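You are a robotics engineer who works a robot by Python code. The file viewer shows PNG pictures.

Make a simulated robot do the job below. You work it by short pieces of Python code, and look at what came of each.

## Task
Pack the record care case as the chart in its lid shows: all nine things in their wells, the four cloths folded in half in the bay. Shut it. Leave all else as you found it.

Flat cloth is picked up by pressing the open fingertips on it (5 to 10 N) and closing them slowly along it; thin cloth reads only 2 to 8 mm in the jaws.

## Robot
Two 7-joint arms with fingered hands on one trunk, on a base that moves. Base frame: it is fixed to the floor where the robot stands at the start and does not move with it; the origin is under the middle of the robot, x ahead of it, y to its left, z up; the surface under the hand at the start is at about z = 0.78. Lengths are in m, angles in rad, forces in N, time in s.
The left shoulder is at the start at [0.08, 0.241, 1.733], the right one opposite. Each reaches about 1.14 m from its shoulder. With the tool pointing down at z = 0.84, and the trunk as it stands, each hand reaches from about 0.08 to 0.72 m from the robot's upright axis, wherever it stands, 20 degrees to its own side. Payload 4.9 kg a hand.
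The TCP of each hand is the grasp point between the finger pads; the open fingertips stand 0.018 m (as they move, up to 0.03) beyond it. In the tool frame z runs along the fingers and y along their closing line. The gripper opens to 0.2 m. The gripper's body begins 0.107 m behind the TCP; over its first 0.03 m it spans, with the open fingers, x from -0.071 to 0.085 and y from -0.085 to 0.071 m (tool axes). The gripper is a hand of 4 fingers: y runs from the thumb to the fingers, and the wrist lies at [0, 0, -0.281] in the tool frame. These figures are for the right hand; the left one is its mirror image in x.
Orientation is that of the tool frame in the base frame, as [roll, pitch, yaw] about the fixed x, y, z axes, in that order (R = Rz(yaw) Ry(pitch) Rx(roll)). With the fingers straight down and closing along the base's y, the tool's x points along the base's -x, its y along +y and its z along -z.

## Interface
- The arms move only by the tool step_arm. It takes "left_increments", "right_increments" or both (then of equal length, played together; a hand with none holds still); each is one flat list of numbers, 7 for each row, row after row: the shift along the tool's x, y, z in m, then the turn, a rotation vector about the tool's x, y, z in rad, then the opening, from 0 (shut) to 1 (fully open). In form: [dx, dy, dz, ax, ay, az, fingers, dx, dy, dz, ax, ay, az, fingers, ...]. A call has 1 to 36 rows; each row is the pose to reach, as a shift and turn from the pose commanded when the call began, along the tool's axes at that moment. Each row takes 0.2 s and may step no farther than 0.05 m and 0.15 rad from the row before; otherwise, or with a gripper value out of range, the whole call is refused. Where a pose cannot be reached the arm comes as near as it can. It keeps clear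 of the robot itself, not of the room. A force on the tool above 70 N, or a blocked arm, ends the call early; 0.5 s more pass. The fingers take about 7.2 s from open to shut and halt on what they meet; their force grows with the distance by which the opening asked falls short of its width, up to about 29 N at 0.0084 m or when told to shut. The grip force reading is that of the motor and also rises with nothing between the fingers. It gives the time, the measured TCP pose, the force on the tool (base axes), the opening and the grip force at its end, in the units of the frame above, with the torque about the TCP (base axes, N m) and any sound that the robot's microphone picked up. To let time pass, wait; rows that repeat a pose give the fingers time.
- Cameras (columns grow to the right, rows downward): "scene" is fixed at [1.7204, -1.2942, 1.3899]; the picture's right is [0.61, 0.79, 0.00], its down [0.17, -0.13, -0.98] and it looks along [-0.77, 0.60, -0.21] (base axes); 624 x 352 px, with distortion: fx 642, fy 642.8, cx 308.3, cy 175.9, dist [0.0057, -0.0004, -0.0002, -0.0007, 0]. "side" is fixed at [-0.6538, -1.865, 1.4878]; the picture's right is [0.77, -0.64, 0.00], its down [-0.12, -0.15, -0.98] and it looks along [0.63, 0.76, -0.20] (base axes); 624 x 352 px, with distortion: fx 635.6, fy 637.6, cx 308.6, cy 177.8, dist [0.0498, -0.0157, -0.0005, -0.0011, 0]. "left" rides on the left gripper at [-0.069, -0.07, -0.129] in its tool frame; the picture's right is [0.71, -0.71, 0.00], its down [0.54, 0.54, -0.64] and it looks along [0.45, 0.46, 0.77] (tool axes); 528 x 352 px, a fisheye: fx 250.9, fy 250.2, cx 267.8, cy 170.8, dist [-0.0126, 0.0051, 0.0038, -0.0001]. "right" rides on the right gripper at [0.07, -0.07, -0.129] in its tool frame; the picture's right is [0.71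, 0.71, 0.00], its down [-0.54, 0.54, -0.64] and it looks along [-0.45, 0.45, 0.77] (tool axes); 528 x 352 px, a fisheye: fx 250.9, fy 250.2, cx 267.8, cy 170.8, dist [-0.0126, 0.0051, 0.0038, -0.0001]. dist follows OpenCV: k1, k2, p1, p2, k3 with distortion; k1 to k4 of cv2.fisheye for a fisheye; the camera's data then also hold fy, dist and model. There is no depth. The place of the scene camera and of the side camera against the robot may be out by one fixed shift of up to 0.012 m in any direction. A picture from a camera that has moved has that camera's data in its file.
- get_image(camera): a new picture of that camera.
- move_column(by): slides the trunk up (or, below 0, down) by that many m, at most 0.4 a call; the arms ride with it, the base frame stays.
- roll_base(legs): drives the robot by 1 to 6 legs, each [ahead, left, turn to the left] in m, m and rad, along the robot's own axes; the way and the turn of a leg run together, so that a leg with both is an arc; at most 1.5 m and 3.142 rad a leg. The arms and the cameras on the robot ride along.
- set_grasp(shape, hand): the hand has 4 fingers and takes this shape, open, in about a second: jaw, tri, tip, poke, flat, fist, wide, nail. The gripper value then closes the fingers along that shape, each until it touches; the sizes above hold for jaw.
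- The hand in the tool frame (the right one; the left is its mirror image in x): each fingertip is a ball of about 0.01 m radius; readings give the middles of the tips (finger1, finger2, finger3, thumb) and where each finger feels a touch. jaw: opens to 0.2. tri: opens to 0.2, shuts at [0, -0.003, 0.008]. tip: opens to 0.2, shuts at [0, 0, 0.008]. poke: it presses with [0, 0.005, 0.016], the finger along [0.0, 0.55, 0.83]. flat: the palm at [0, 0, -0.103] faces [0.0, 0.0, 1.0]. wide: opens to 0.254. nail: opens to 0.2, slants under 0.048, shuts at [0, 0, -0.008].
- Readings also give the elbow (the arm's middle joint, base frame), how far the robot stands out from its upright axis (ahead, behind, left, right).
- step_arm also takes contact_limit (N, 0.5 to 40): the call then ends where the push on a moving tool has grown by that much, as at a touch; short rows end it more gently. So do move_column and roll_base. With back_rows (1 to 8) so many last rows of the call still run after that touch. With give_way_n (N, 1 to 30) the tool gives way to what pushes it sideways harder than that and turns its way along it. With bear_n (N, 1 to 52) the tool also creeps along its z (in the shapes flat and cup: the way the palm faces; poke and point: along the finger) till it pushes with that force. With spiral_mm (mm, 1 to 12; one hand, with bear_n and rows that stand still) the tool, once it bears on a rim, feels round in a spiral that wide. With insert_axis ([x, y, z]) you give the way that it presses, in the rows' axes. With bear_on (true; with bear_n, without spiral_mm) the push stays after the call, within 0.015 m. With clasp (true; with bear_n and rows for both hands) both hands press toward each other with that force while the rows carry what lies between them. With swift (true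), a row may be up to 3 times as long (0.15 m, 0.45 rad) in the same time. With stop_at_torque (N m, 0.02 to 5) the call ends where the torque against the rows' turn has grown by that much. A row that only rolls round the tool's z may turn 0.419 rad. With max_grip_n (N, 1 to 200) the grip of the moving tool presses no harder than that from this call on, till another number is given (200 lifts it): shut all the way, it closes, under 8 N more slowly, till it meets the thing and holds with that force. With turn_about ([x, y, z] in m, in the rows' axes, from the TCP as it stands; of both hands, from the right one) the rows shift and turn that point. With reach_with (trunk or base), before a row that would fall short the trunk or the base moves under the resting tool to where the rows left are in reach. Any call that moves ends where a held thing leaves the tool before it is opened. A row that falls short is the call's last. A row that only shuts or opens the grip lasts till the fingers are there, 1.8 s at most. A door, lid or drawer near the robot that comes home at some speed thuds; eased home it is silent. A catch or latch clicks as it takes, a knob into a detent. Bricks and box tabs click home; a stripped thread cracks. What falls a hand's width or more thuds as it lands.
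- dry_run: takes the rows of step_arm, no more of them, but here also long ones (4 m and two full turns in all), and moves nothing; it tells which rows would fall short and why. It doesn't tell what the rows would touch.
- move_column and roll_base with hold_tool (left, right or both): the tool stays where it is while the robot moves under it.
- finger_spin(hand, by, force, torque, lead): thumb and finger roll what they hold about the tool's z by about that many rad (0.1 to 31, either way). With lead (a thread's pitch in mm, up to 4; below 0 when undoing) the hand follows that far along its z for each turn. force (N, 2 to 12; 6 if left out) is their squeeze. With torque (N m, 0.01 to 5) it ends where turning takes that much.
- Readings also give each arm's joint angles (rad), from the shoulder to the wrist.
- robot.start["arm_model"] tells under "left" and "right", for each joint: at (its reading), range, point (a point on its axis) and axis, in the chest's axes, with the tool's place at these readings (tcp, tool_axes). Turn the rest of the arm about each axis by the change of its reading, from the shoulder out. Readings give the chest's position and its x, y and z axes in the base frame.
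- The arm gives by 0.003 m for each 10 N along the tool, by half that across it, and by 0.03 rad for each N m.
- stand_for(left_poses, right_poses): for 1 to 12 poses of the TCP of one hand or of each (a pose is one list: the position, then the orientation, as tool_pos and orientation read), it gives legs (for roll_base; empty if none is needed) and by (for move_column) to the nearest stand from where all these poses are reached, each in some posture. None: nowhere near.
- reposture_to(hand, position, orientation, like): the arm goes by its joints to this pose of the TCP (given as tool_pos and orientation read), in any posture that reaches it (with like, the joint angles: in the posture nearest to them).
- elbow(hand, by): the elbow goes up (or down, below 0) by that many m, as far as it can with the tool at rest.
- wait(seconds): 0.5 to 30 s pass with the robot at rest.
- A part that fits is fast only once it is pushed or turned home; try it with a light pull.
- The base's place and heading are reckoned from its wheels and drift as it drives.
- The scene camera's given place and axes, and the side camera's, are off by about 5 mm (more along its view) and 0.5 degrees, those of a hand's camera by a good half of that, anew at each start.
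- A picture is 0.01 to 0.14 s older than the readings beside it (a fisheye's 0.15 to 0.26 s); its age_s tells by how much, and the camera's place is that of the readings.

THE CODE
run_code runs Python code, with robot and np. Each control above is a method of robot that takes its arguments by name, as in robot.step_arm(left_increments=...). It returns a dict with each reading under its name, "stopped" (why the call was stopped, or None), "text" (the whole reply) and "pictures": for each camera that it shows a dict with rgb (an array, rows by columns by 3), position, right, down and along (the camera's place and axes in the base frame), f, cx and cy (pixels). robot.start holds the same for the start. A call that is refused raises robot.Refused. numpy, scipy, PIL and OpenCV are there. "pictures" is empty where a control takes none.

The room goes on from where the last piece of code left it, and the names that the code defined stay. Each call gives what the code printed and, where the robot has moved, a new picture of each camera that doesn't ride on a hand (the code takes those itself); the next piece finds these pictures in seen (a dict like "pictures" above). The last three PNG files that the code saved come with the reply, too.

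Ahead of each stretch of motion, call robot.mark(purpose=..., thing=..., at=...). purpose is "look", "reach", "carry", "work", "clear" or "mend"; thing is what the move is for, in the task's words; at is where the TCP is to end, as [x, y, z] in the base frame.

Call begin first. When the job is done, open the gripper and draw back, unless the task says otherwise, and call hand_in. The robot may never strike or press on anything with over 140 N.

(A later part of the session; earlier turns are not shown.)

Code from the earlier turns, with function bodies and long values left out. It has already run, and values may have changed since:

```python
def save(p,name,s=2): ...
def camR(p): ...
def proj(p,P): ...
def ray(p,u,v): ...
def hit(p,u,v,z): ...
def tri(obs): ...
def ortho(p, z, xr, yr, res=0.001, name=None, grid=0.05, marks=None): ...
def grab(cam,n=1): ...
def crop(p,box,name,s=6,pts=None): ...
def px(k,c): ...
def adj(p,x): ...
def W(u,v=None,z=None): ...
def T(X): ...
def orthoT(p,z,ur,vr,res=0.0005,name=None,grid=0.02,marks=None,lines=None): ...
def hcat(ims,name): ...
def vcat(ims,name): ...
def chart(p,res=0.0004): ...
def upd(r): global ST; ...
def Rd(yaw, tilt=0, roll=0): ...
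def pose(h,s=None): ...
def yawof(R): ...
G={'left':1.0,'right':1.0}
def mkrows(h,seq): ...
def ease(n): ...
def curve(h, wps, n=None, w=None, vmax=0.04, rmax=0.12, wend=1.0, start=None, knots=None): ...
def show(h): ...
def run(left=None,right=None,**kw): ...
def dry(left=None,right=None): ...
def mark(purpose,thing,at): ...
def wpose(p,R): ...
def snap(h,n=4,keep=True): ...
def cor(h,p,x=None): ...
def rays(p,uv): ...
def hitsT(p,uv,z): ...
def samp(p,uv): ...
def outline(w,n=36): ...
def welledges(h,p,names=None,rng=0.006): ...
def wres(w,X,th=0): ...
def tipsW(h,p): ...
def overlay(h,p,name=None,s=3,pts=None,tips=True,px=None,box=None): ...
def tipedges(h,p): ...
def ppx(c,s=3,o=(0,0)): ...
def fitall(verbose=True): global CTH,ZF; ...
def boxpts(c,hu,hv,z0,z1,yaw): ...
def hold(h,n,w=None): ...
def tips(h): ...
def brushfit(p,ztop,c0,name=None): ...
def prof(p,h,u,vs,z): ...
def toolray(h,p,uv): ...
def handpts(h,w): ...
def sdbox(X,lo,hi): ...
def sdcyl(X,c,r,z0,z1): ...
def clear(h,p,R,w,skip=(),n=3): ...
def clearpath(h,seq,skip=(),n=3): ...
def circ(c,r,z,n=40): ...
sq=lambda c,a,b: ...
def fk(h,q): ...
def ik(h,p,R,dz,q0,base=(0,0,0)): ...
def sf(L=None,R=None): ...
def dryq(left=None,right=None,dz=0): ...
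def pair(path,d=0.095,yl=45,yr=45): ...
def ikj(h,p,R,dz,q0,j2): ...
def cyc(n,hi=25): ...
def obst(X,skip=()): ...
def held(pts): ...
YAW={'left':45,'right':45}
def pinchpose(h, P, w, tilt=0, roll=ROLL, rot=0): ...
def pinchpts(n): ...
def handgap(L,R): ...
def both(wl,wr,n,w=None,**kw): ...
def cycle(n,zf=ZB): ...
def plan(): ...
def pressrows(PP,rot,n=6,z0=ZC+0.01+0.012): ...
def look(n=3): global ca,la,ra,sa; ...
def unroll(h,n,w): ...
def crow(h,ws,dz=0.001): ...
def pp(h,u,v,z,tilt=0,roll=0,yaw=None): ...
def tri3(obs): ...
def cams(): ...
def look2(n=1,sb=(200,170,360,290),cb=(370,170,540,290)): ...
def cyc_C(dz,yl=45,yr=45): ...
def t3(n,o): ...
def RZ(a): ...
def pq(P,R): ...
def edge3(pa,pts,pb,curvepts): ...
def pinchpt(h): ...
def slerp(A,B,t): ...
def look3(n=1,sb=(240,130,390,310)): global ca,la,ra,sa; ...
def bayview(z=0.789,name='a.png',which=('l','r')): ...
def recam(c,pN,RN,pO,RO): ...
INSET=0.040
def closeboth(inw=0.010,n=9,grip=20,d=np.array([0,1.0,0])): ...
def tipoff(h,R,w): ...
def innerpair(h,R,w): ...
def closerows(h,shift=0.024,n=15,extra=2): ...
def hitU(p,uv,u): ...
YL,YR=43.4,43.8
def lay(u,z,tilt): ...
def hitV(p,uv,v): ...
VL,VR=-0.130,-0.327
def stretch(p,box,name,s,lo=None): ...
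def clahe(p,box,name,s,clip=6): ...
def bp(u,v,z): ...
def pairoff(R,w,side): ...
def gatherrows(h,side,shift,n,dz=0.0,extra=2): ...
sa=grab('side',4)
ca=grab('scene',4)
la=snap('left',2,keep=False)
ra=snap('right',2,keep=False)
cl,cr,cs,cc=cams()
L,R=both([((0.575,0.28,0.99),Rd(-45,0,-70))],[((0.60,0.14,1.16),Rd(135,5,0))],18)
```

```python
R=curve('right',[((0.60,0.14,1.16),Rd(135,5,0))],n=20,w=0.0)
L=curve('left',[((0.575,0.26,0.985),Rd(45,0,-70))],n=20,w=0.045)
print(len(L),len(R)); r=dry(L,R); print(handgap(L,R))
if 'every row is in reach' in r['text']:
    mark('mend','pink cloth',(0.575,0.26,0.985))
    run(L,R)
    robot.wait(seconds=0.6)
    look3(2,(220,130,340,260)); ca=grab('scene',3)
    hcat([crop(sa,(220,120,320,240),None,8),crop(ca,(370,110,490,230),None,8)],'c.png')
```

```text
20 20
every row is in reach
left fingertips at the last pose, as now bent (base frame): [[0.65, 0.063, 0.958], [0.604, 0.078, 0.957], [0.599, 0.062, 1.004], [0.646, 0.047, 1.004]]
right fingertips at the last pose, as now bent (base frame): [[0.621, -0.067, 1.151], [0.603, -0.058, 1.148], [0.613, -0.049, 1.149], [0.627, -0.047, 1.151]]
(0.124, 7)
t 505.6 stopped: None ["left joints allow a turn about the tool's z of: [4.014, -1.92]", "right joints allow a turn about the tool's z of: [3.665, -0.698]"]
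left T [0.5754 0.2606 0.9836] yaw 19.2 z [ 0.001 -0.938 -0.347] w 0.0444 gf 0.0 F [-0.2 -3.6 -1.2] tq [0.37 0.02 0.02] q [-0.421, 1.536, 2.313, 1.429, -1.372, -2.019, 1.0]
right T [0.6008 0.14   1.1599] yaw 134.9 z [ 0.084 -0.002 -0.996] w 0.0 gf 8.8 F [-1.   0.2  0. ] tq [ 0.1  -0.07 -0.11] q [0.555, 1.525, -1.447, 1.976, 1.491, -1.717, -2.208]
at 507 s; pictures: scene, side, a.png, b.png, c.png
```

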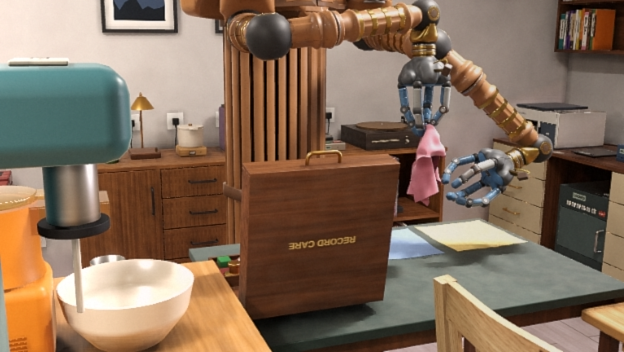

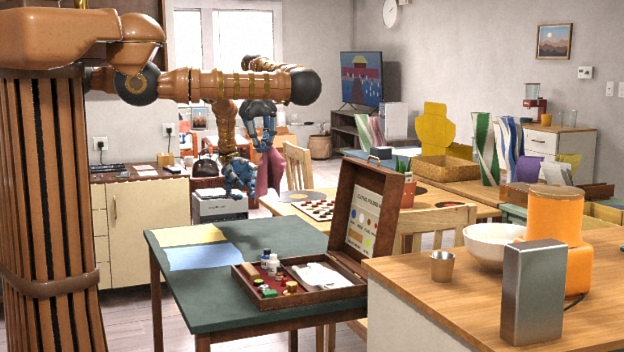

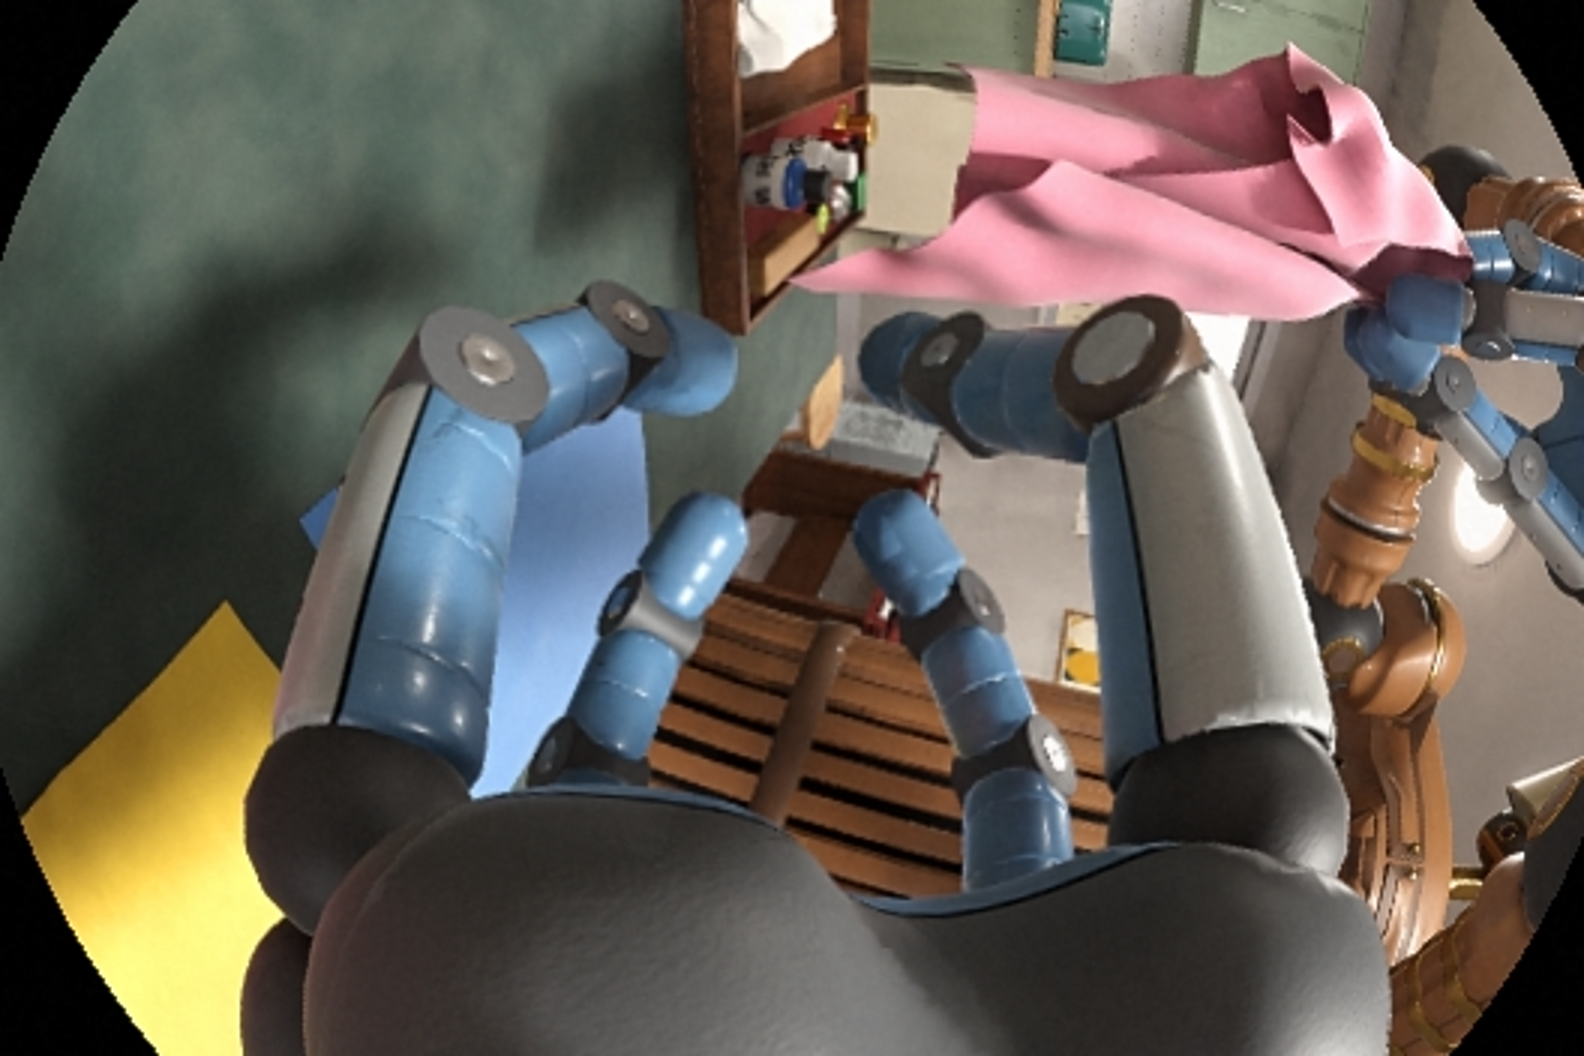

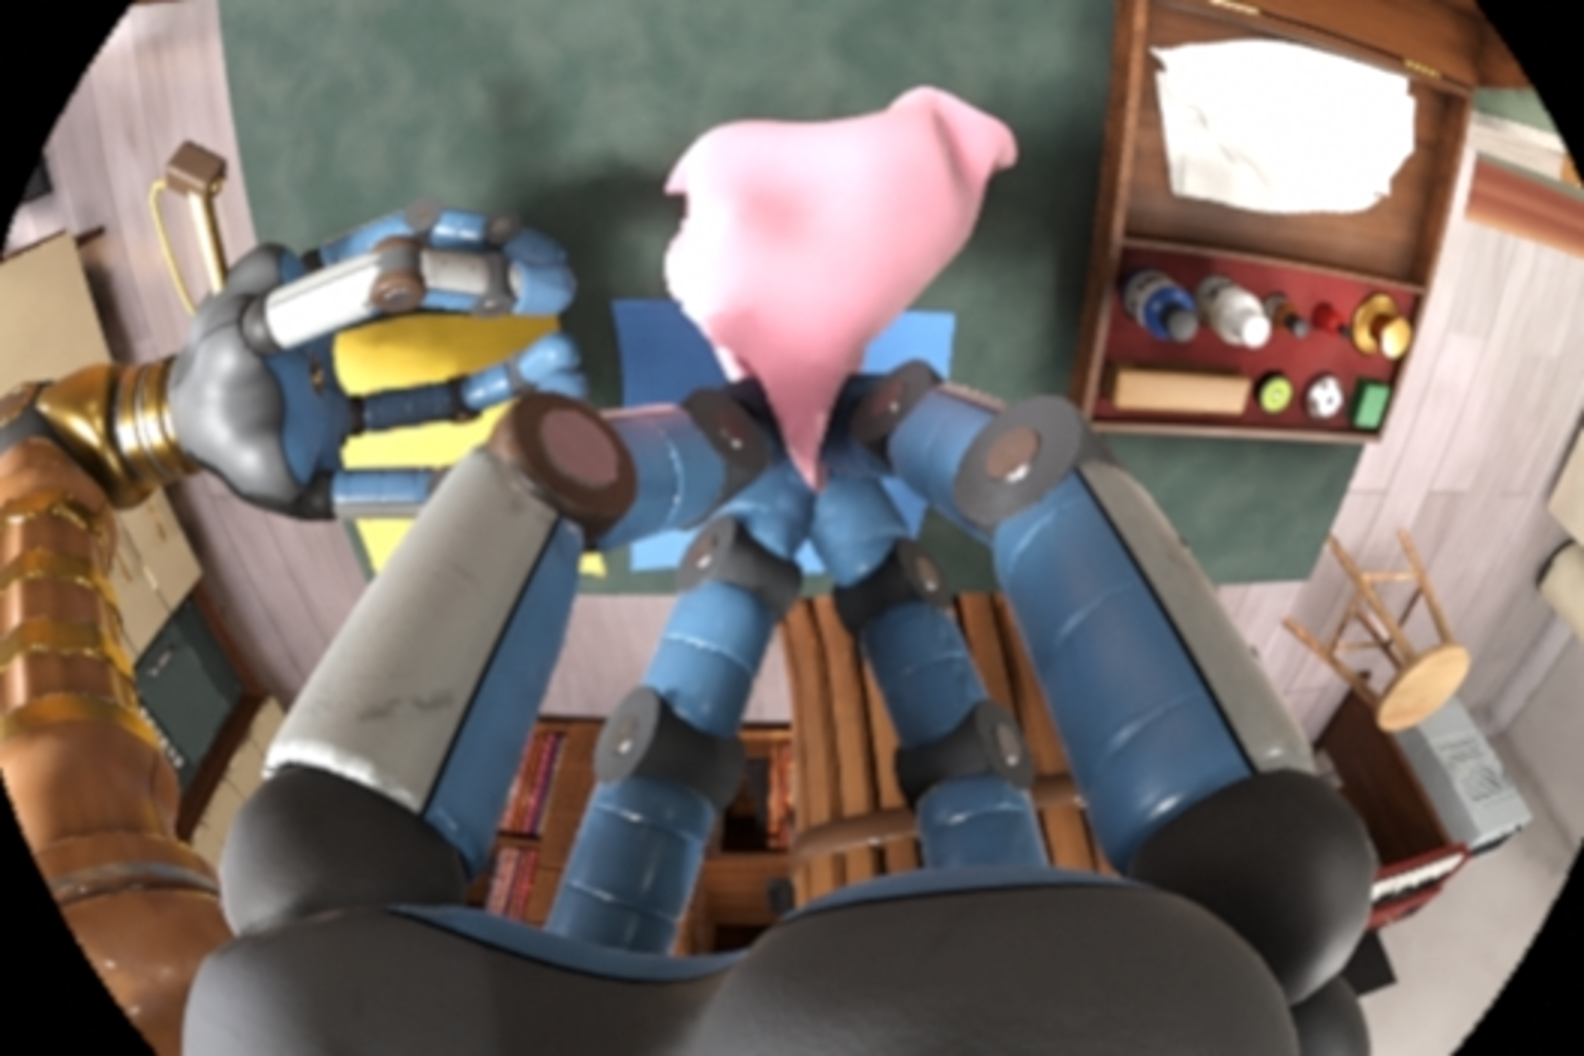

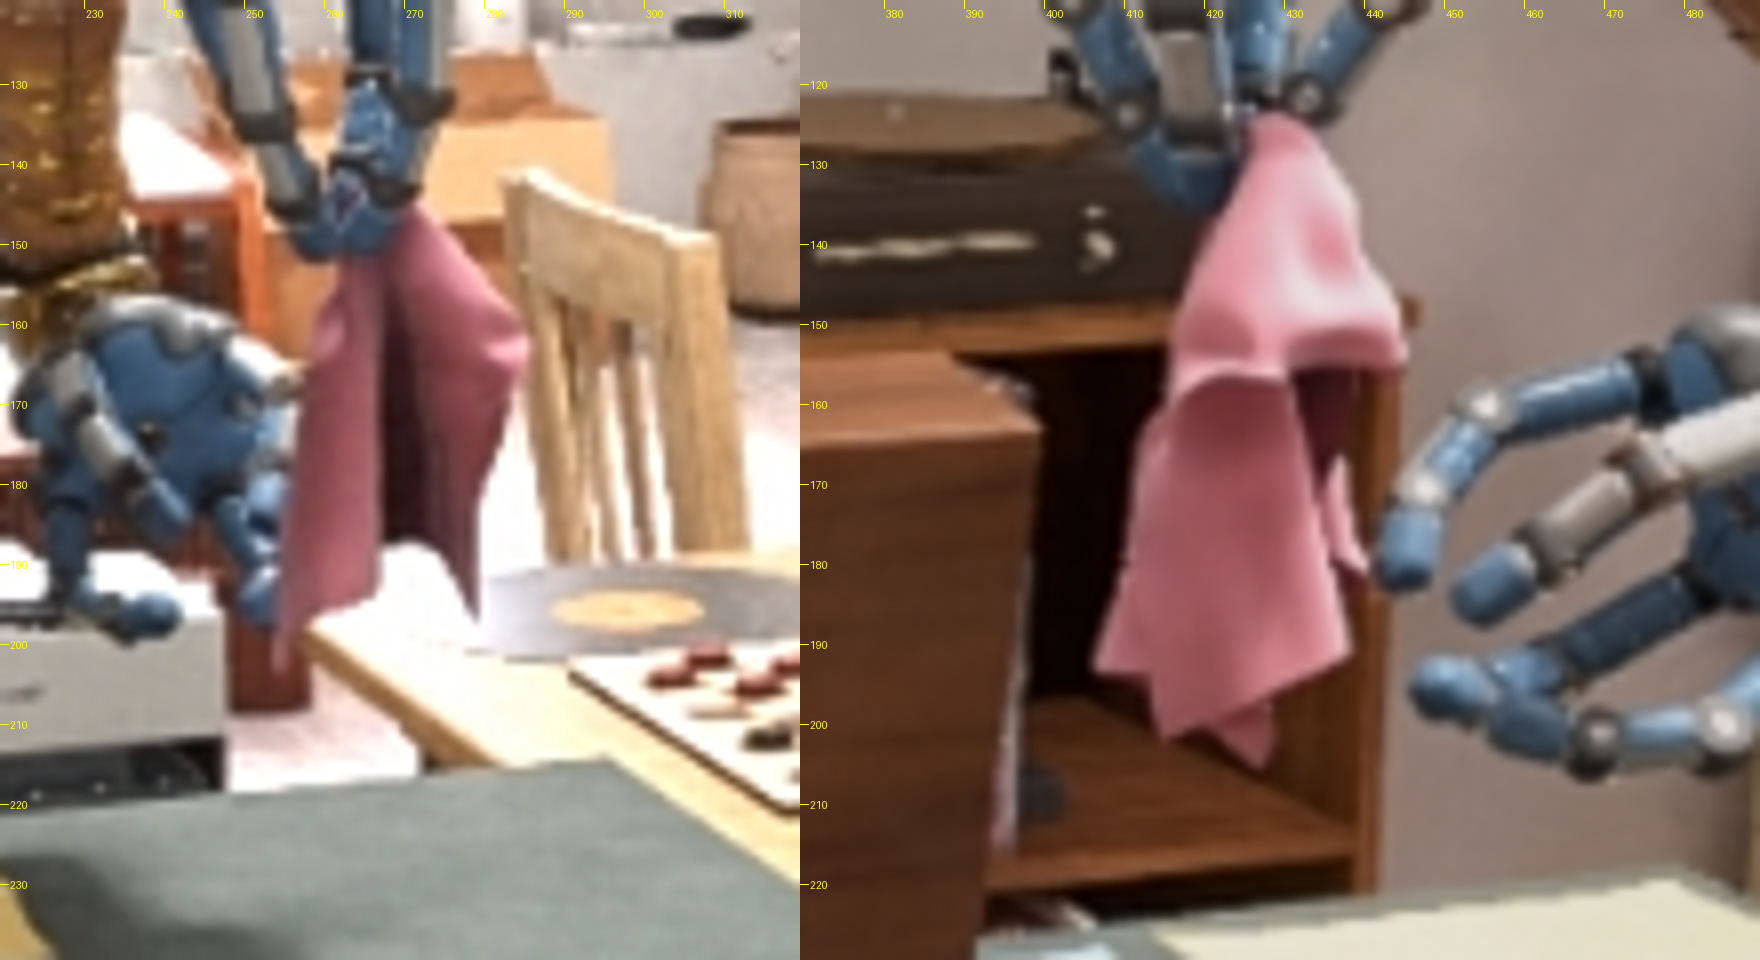

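```python
cl,cr,cs,cc=cams()
print('K1',tri3([(cl,(787/3,281/3)),(cs,(254.3,204)),(cc,(427,205.5))]))
print(' l+s',tri3([(cl,(787/3,281/3)),(cs,(254.3,204))]),' l+c',tri3([(cl,(787/3,281/3)),(cc,(427,205.5))]))
print('K5',tri3([(cl,(1058/3,160/3)),(cc,(440,181))]))
print('K3',tri3([(cl,(945/3,64/3)),(cs,(279,197)),(cc,(415,202))]))
print('M',tri3([(cs,(267,194)),(cc,(406.5,193))]))
# check against own fingertips
X=tips('left'); print(X.round(4))
hcat([crop(sa,(225,165,290,215),None,12,pts=W(X)),crop(ca,(400,165,470,215),None,12,pts=W(X))],'a.png')
crop(la,(240,10,500,140),'b.png',6)
```

```text
K1 (array([0.5822, 0.1748, 0.9448]), [0.0036, 0.0031, 0.0022])
 l+s (array([0.5785, 0.1653, 0.9448]), [0.0014, 0.0014])  l+c (array([0.5847, 0.1747, 0.9464]), [0.0021, 0.0021])
K5 (array([0.6355, 0.1813, 1.0246]), [0.0022, 0.0022])
K3 (array([0.6499, 0.0996, 0.979 ]), [0.0019, 0.0003, 0.0021])
M (array([0.6055, 0.0993, 0.992 ]), [0.0017, 0.0017])
tips [[-0.0319, 0.0005, 0.0076], [-0.0001, 0.0337, 0.0089], [0.0333, 0.0, 0.0077], [0.0001, -0.0325, 0.0083]]
[[0.5977 0.2614 0.9595]
 [0.5517 0.2605 0.9581]
 [0.5519 0.2452 1.003 ]
 [0.5983 0.2448 1.0024]]
at 507 s; pictures: a.png, b.png
```

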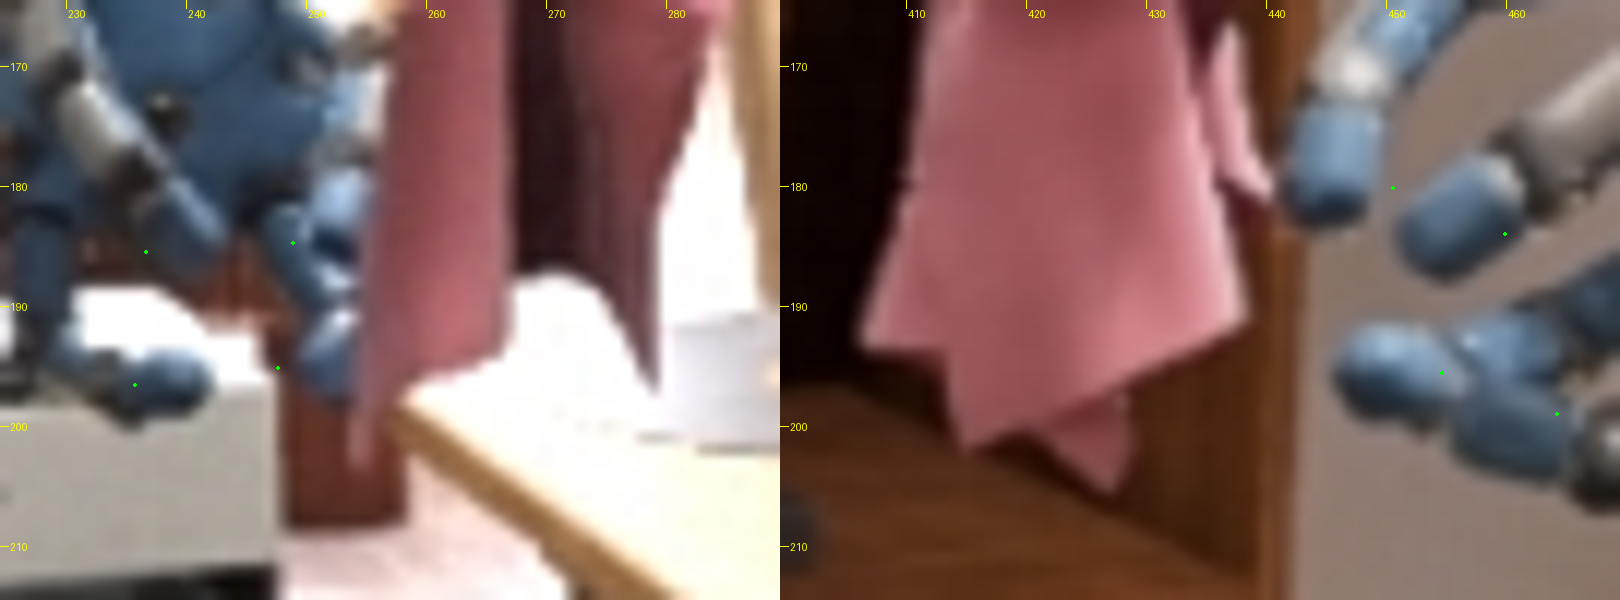

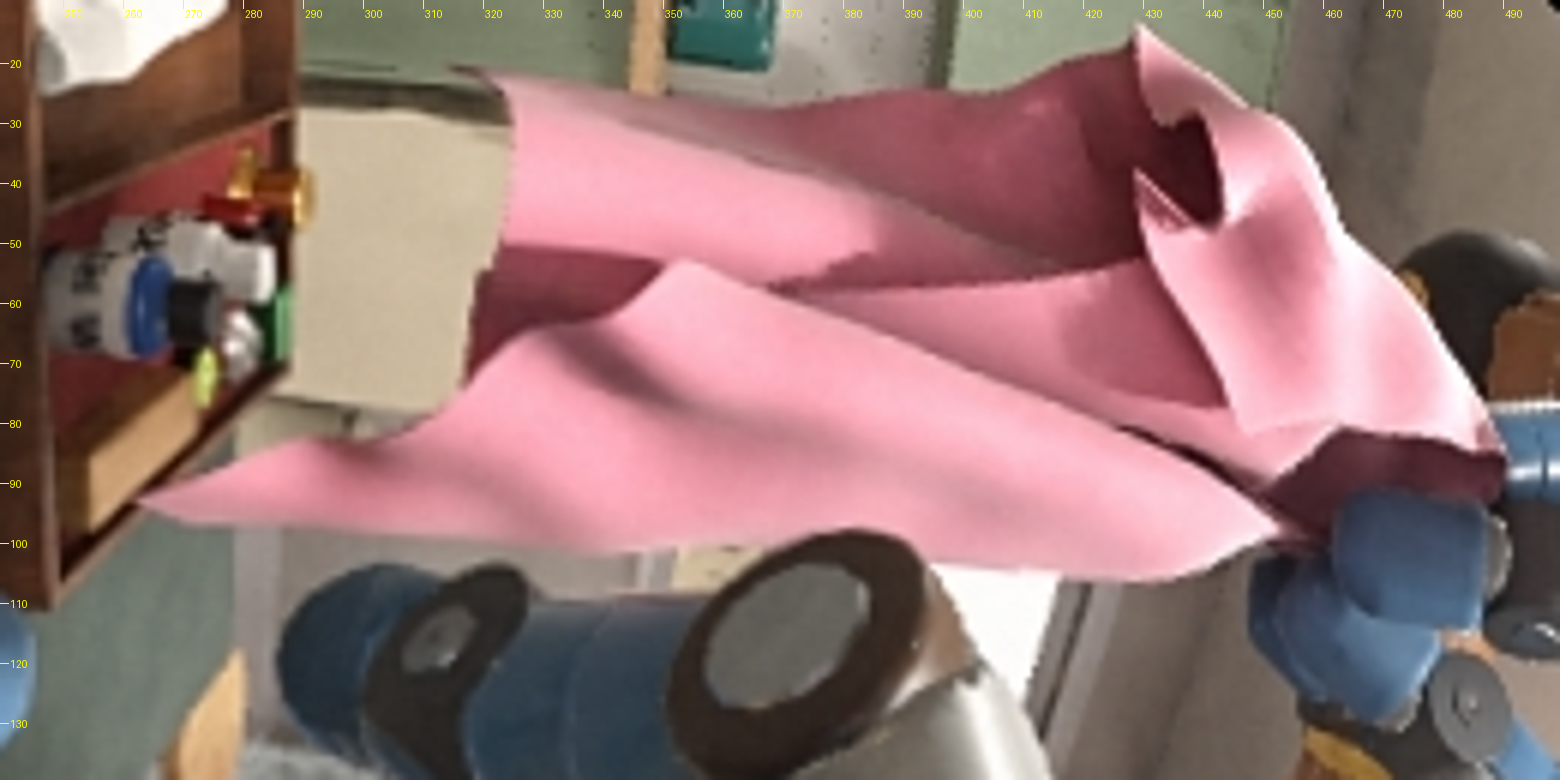

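```python
E=[(262,93),(276,88),(290,83),(305,82),(317,73),(328,64),(340,62),(352,53)]
for v in (0.172,0.185): print(hitV(cl,E,v).round(4))
E2=[(275,96),(290,96),(310,98),(330,101),(360,101)]
print(hitV(cl,E2,0.16).round(4))
print(hitU(cc,[(427,205.5),(428.5,202),(428,198),(421,201)],0.585).round(4))
print(proj(cs,W(tips('left'))).round(1),proj(cc,W(tips('left'))).round(1))
```

```text
[[0.5835 0.172  0.9471]
 [0.5906 0.172  0.9611]
 [0.5974 0.172  0.9744]
 [0.6005 0.172  0.9881]
 [0.6106 0.172  0.9982]
 [0.6203 0.172  1.007 ]
 [0.6237 0.172  1.0169]
 [0.6333 0.172  1.0259]]
[[0.5892 0.185  0.9522]
 [0.5958 0.185  0.9654]
 [0.6022 0.185  0.9779]
 [0.6051 0.185  0.9908]
 [0.6146 0.185  1.0002]
 [0.6237 0.185  1.0084]
 [0.6269 0.185  1.0177]
 [0.6359 0.185  1.0262]]
[[0.5769 0.16   0.9562]
 [0.5793 0.16   0.9717]
 [0.5805 0.16   0.9917]
 [0.581  0.16   1.0112]
 [0.587  0.16   1.0392]]
[[0.585  0.1754 0.9443]
 [0.585  0.1796 0.9537]
 [0.585  0.1775 0.965 ]
 [0.585  0.1559 0.9587]]
tips [[-0.0319, 0.0005, 0.0076], [-0.0001, 0.0337, 0.0089], [0.0333, 0.0, 0.0077], [0.0001, -0.0325, 0.0083]]
tips [[-0.0319, 0.0005, 0.0076], [-0.0001, 0.0337, 0.0089], [0.0333, 0.0, 0.0077], [0.0001, -0.0325, 0.0083]]
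[[252.1 194.2]
 [240.2 195.6]
 [241.1 184.6]
 [253.3 183.8]] [[459.1 198.7]
 [449.5 195.3]
 [445.4 179.9]
 [454.7 183.7]]
at 507 s; pictures: none, as the robot has not moved
```

```python
Rg=Rd(45,0,-64)
p,_=pq((0.592,0.161,0.958),Rg)
L=curve('left',[(p+np.array([0,0.045,0.003]),Rg),(p,Rg)],n=10,w=0.052)
r=dry(L,None); print(handgap(L,hold('right',len(L))))
if 'every row is in reach' in r['text']:
    mark('reach','pink cloth',p)
    run(L,None)
    robot.wait(seconds=0.5)
    look3(2); ca=grab('scene',3)
    hcat([crop(sa,(230,150,300,220),None,11),crop(ca,(390,150,470,220),None,11)],'c.png')
    print(tips('left').round(4))
```

```text
every row is in reach
left fingertips at the last pose, as now bent (base frame): [[0.637, -0.028, 0.937], [0.593, -0.013, 0.937], [0.587, -0.033, 0.979], [0.63, -0.047, 0.978]]
(0.1094, 9)
t 509.2 stopped: None ["left joints allow a turn about the tool's z of: [0.175, -1.92]"]
left T [0.5918 0.1676 0.9617] yaw 23.7 z [-0.002 -0.898 -0.441] w 0.0493 gf 0.0 F [-0.3 -2.3 -1.1] tq [0.37 0.06 0.04] q [-0.597, 1.571, 2.346, 1.506, -1.285, -1.864, 1.058]
tips [[-0.0347, -0.0001, 0.0079], [-0.0002, 0.0354, 0.0084], [0.0347, 0.0007, 0.0078], [0.0002, -0.0355, 0.0095]]
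[[0.6164 0.1712 0.9362]
 [0.5669 0.1712 0.9354]
 [0.5667 0.15   0.9799]
 [0.6167 0.1479 0.9802]]
at 510 s; pictures: scene, side, a.png, b.png, c.png
```

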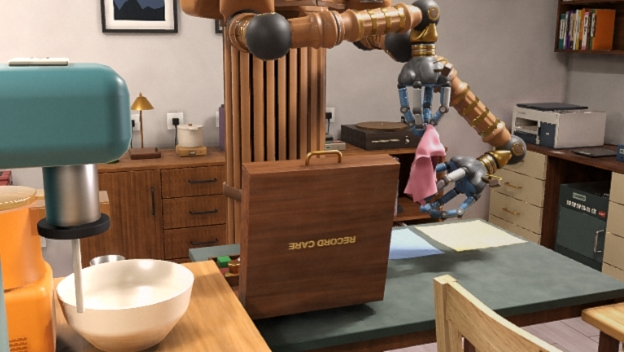

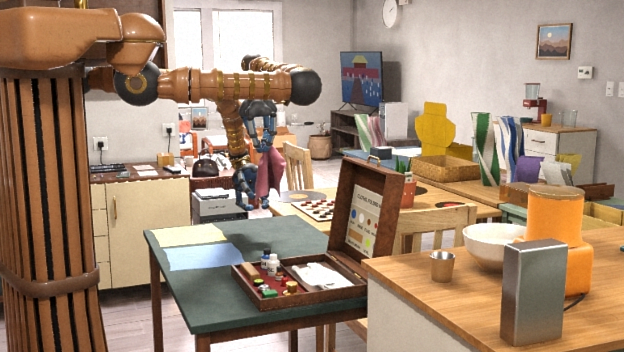

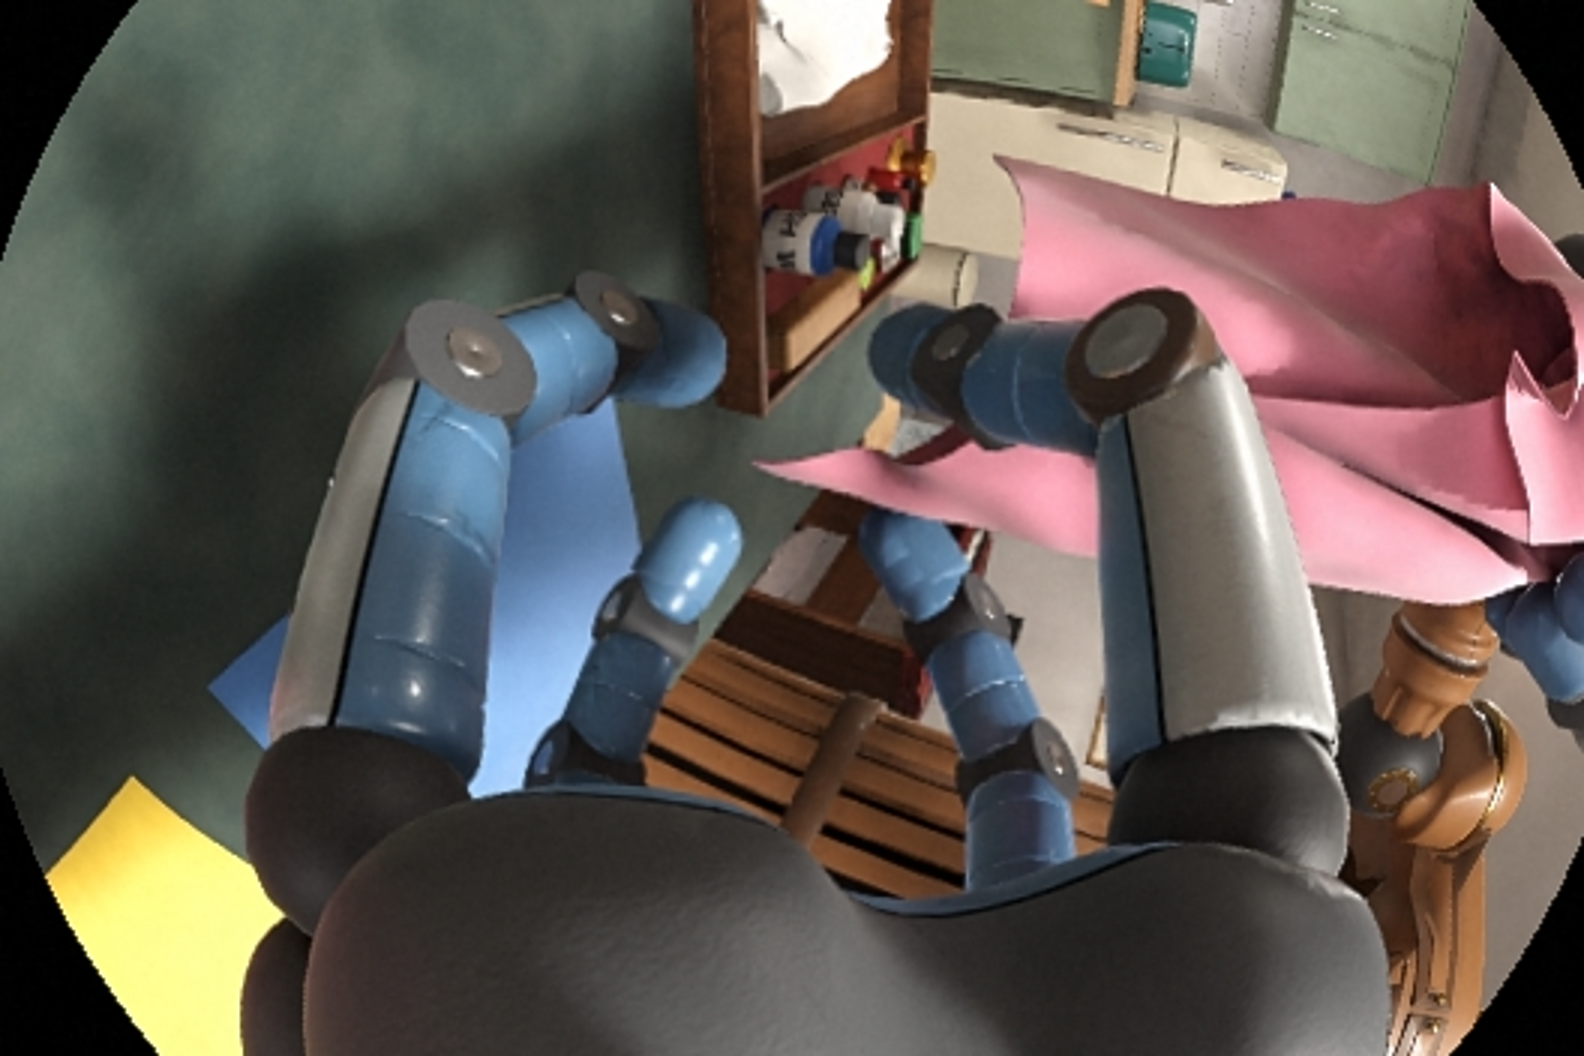

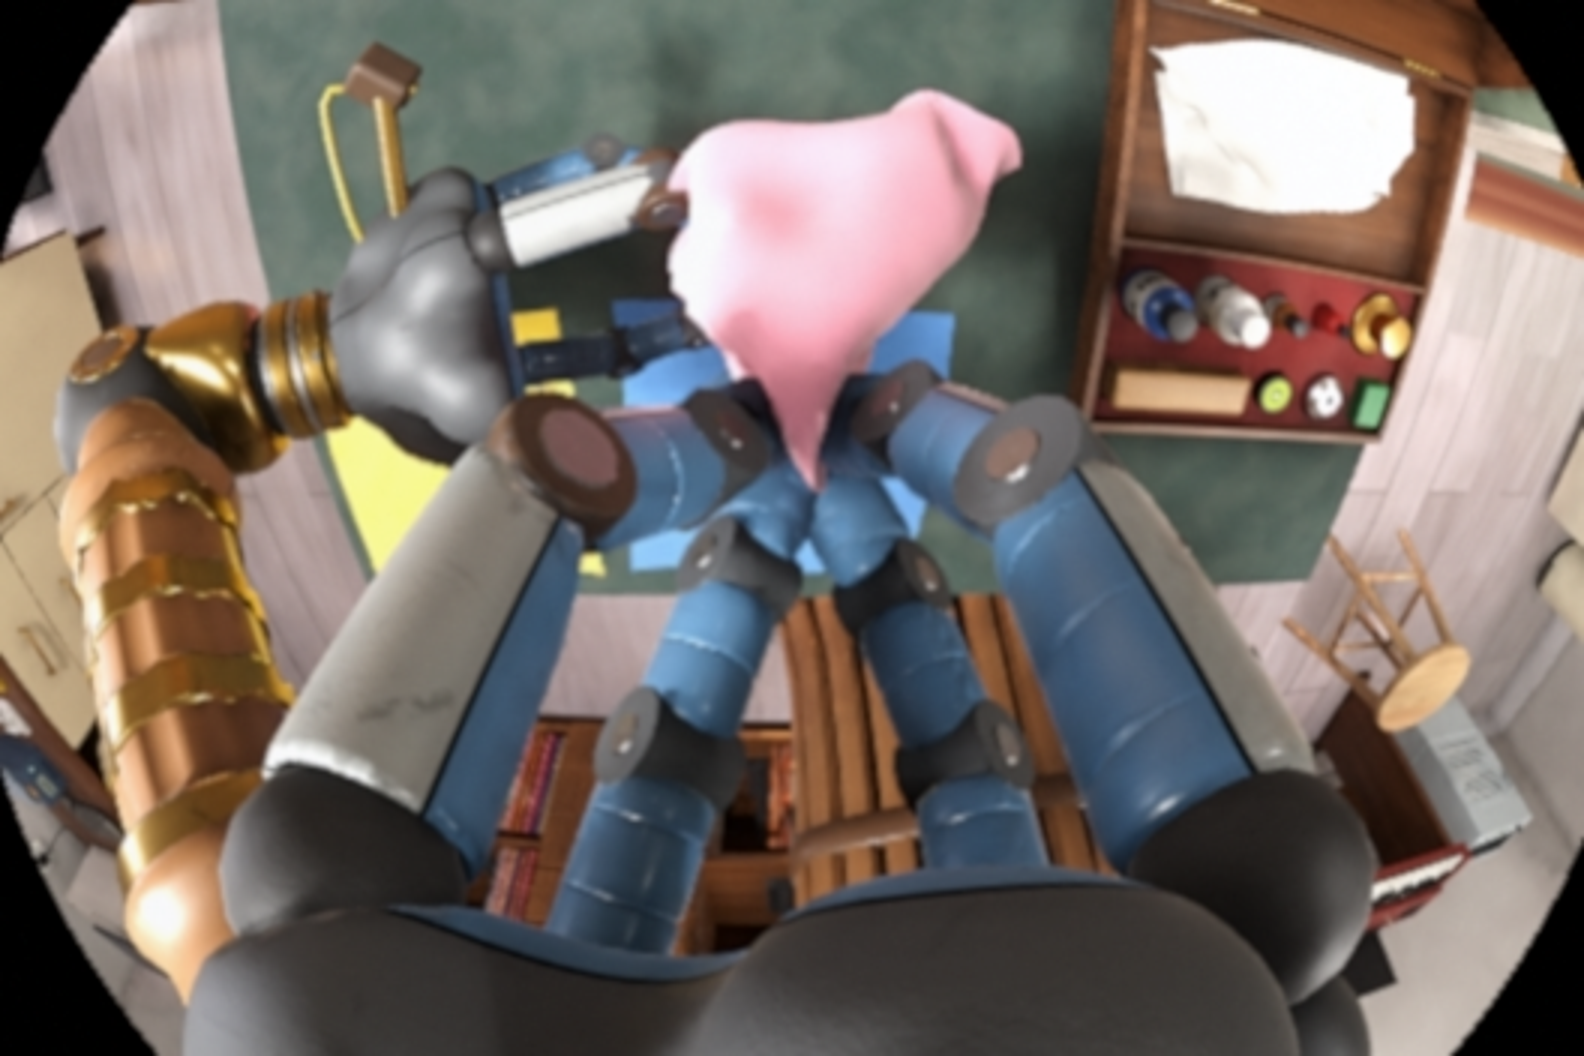

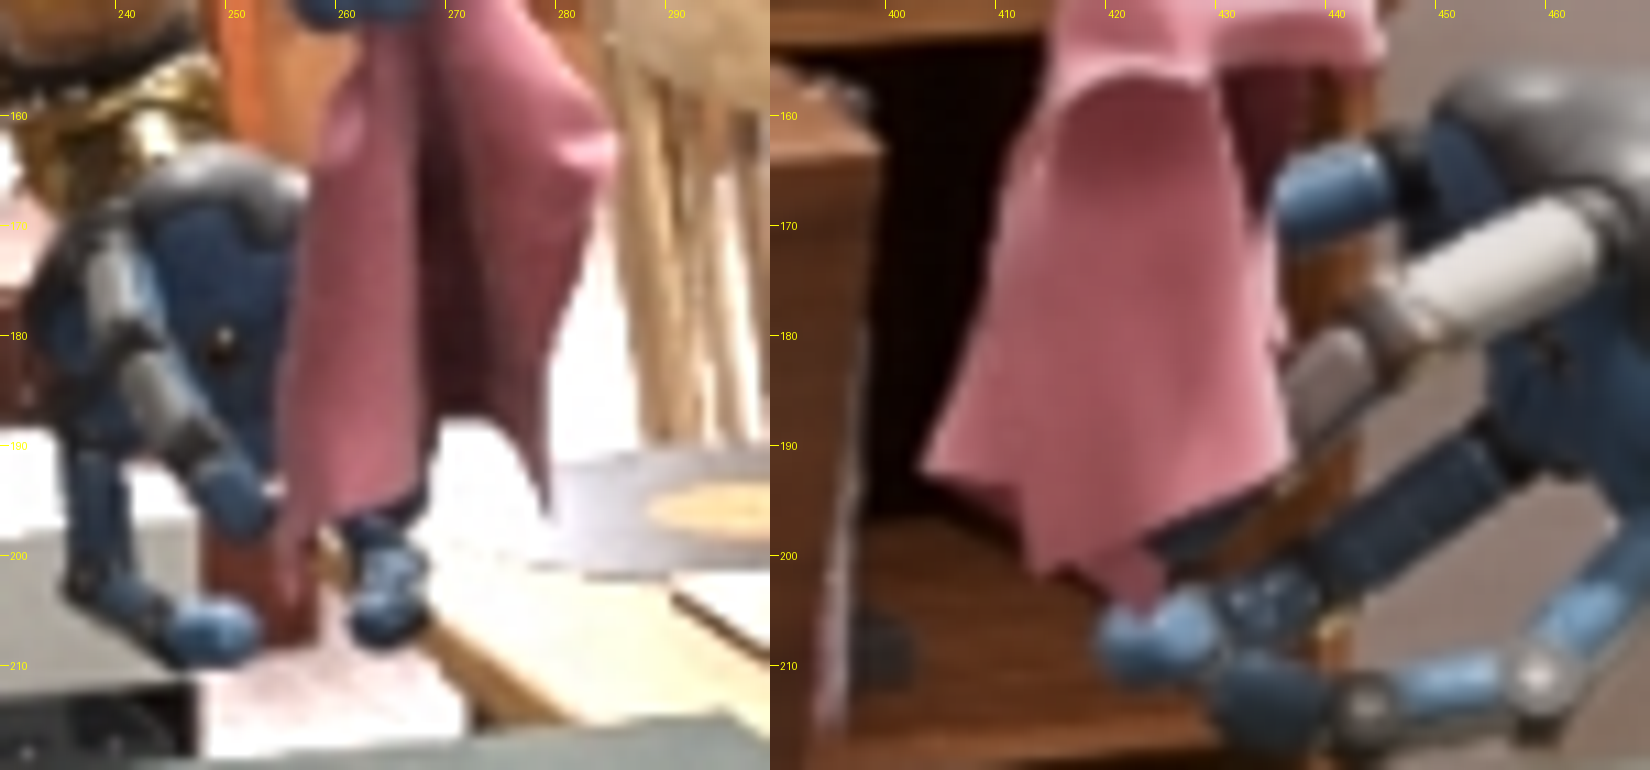

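```python
p,Rg=pose('left')
d=np.array([-0.005,-0.011,0.014])
L=[(p+d*min(1,(i+1)/8),Rg,0.0) for i in range(12)]
mark('work','pink cloth',p+d)
run(L,None,max_grip_n=12)
robot.wait(seconds=0.5)
look3(2); ca=grab('scene',3)
hcat([crop(sa,(230,150,300,220),None,11),crop(ca,(390,150,470,220),None,11)],'c.png')
print(tips('left').round(4))
```

```text
t 512.3 stopped: None ["left joints allow a turn about the tool's z of: [0.0, -1.92]"]
left T [0.5869 0.1563 0.9751] yaw 23.7 z [-0.002 -0.898 -0.44 ] w 0.0 gf 11.9 F [-0.8 -3.3 -1.5] tq [ 0.4  -0.08 -0.06] q [-0.621, 1.6, 2.351, 1.552, -1.29, -1.862, 1.049]
tips [[-0.01, 0.0001, 0.0106], [0.0007, 0.0098, 0.0114], [0.0129, 0.0025, 0.0101], [-0.0004, -0.0095, 0.0096]]
[[0.5939 0.1499 0.964 ]
 [0.5795 0.1489 0.9643]
 [0.576  0.144  0.9773]
 [0.5939 0.1449 0.9766]]
at 521 s; pictures: scene, side, a.png, b.png, c.png
```

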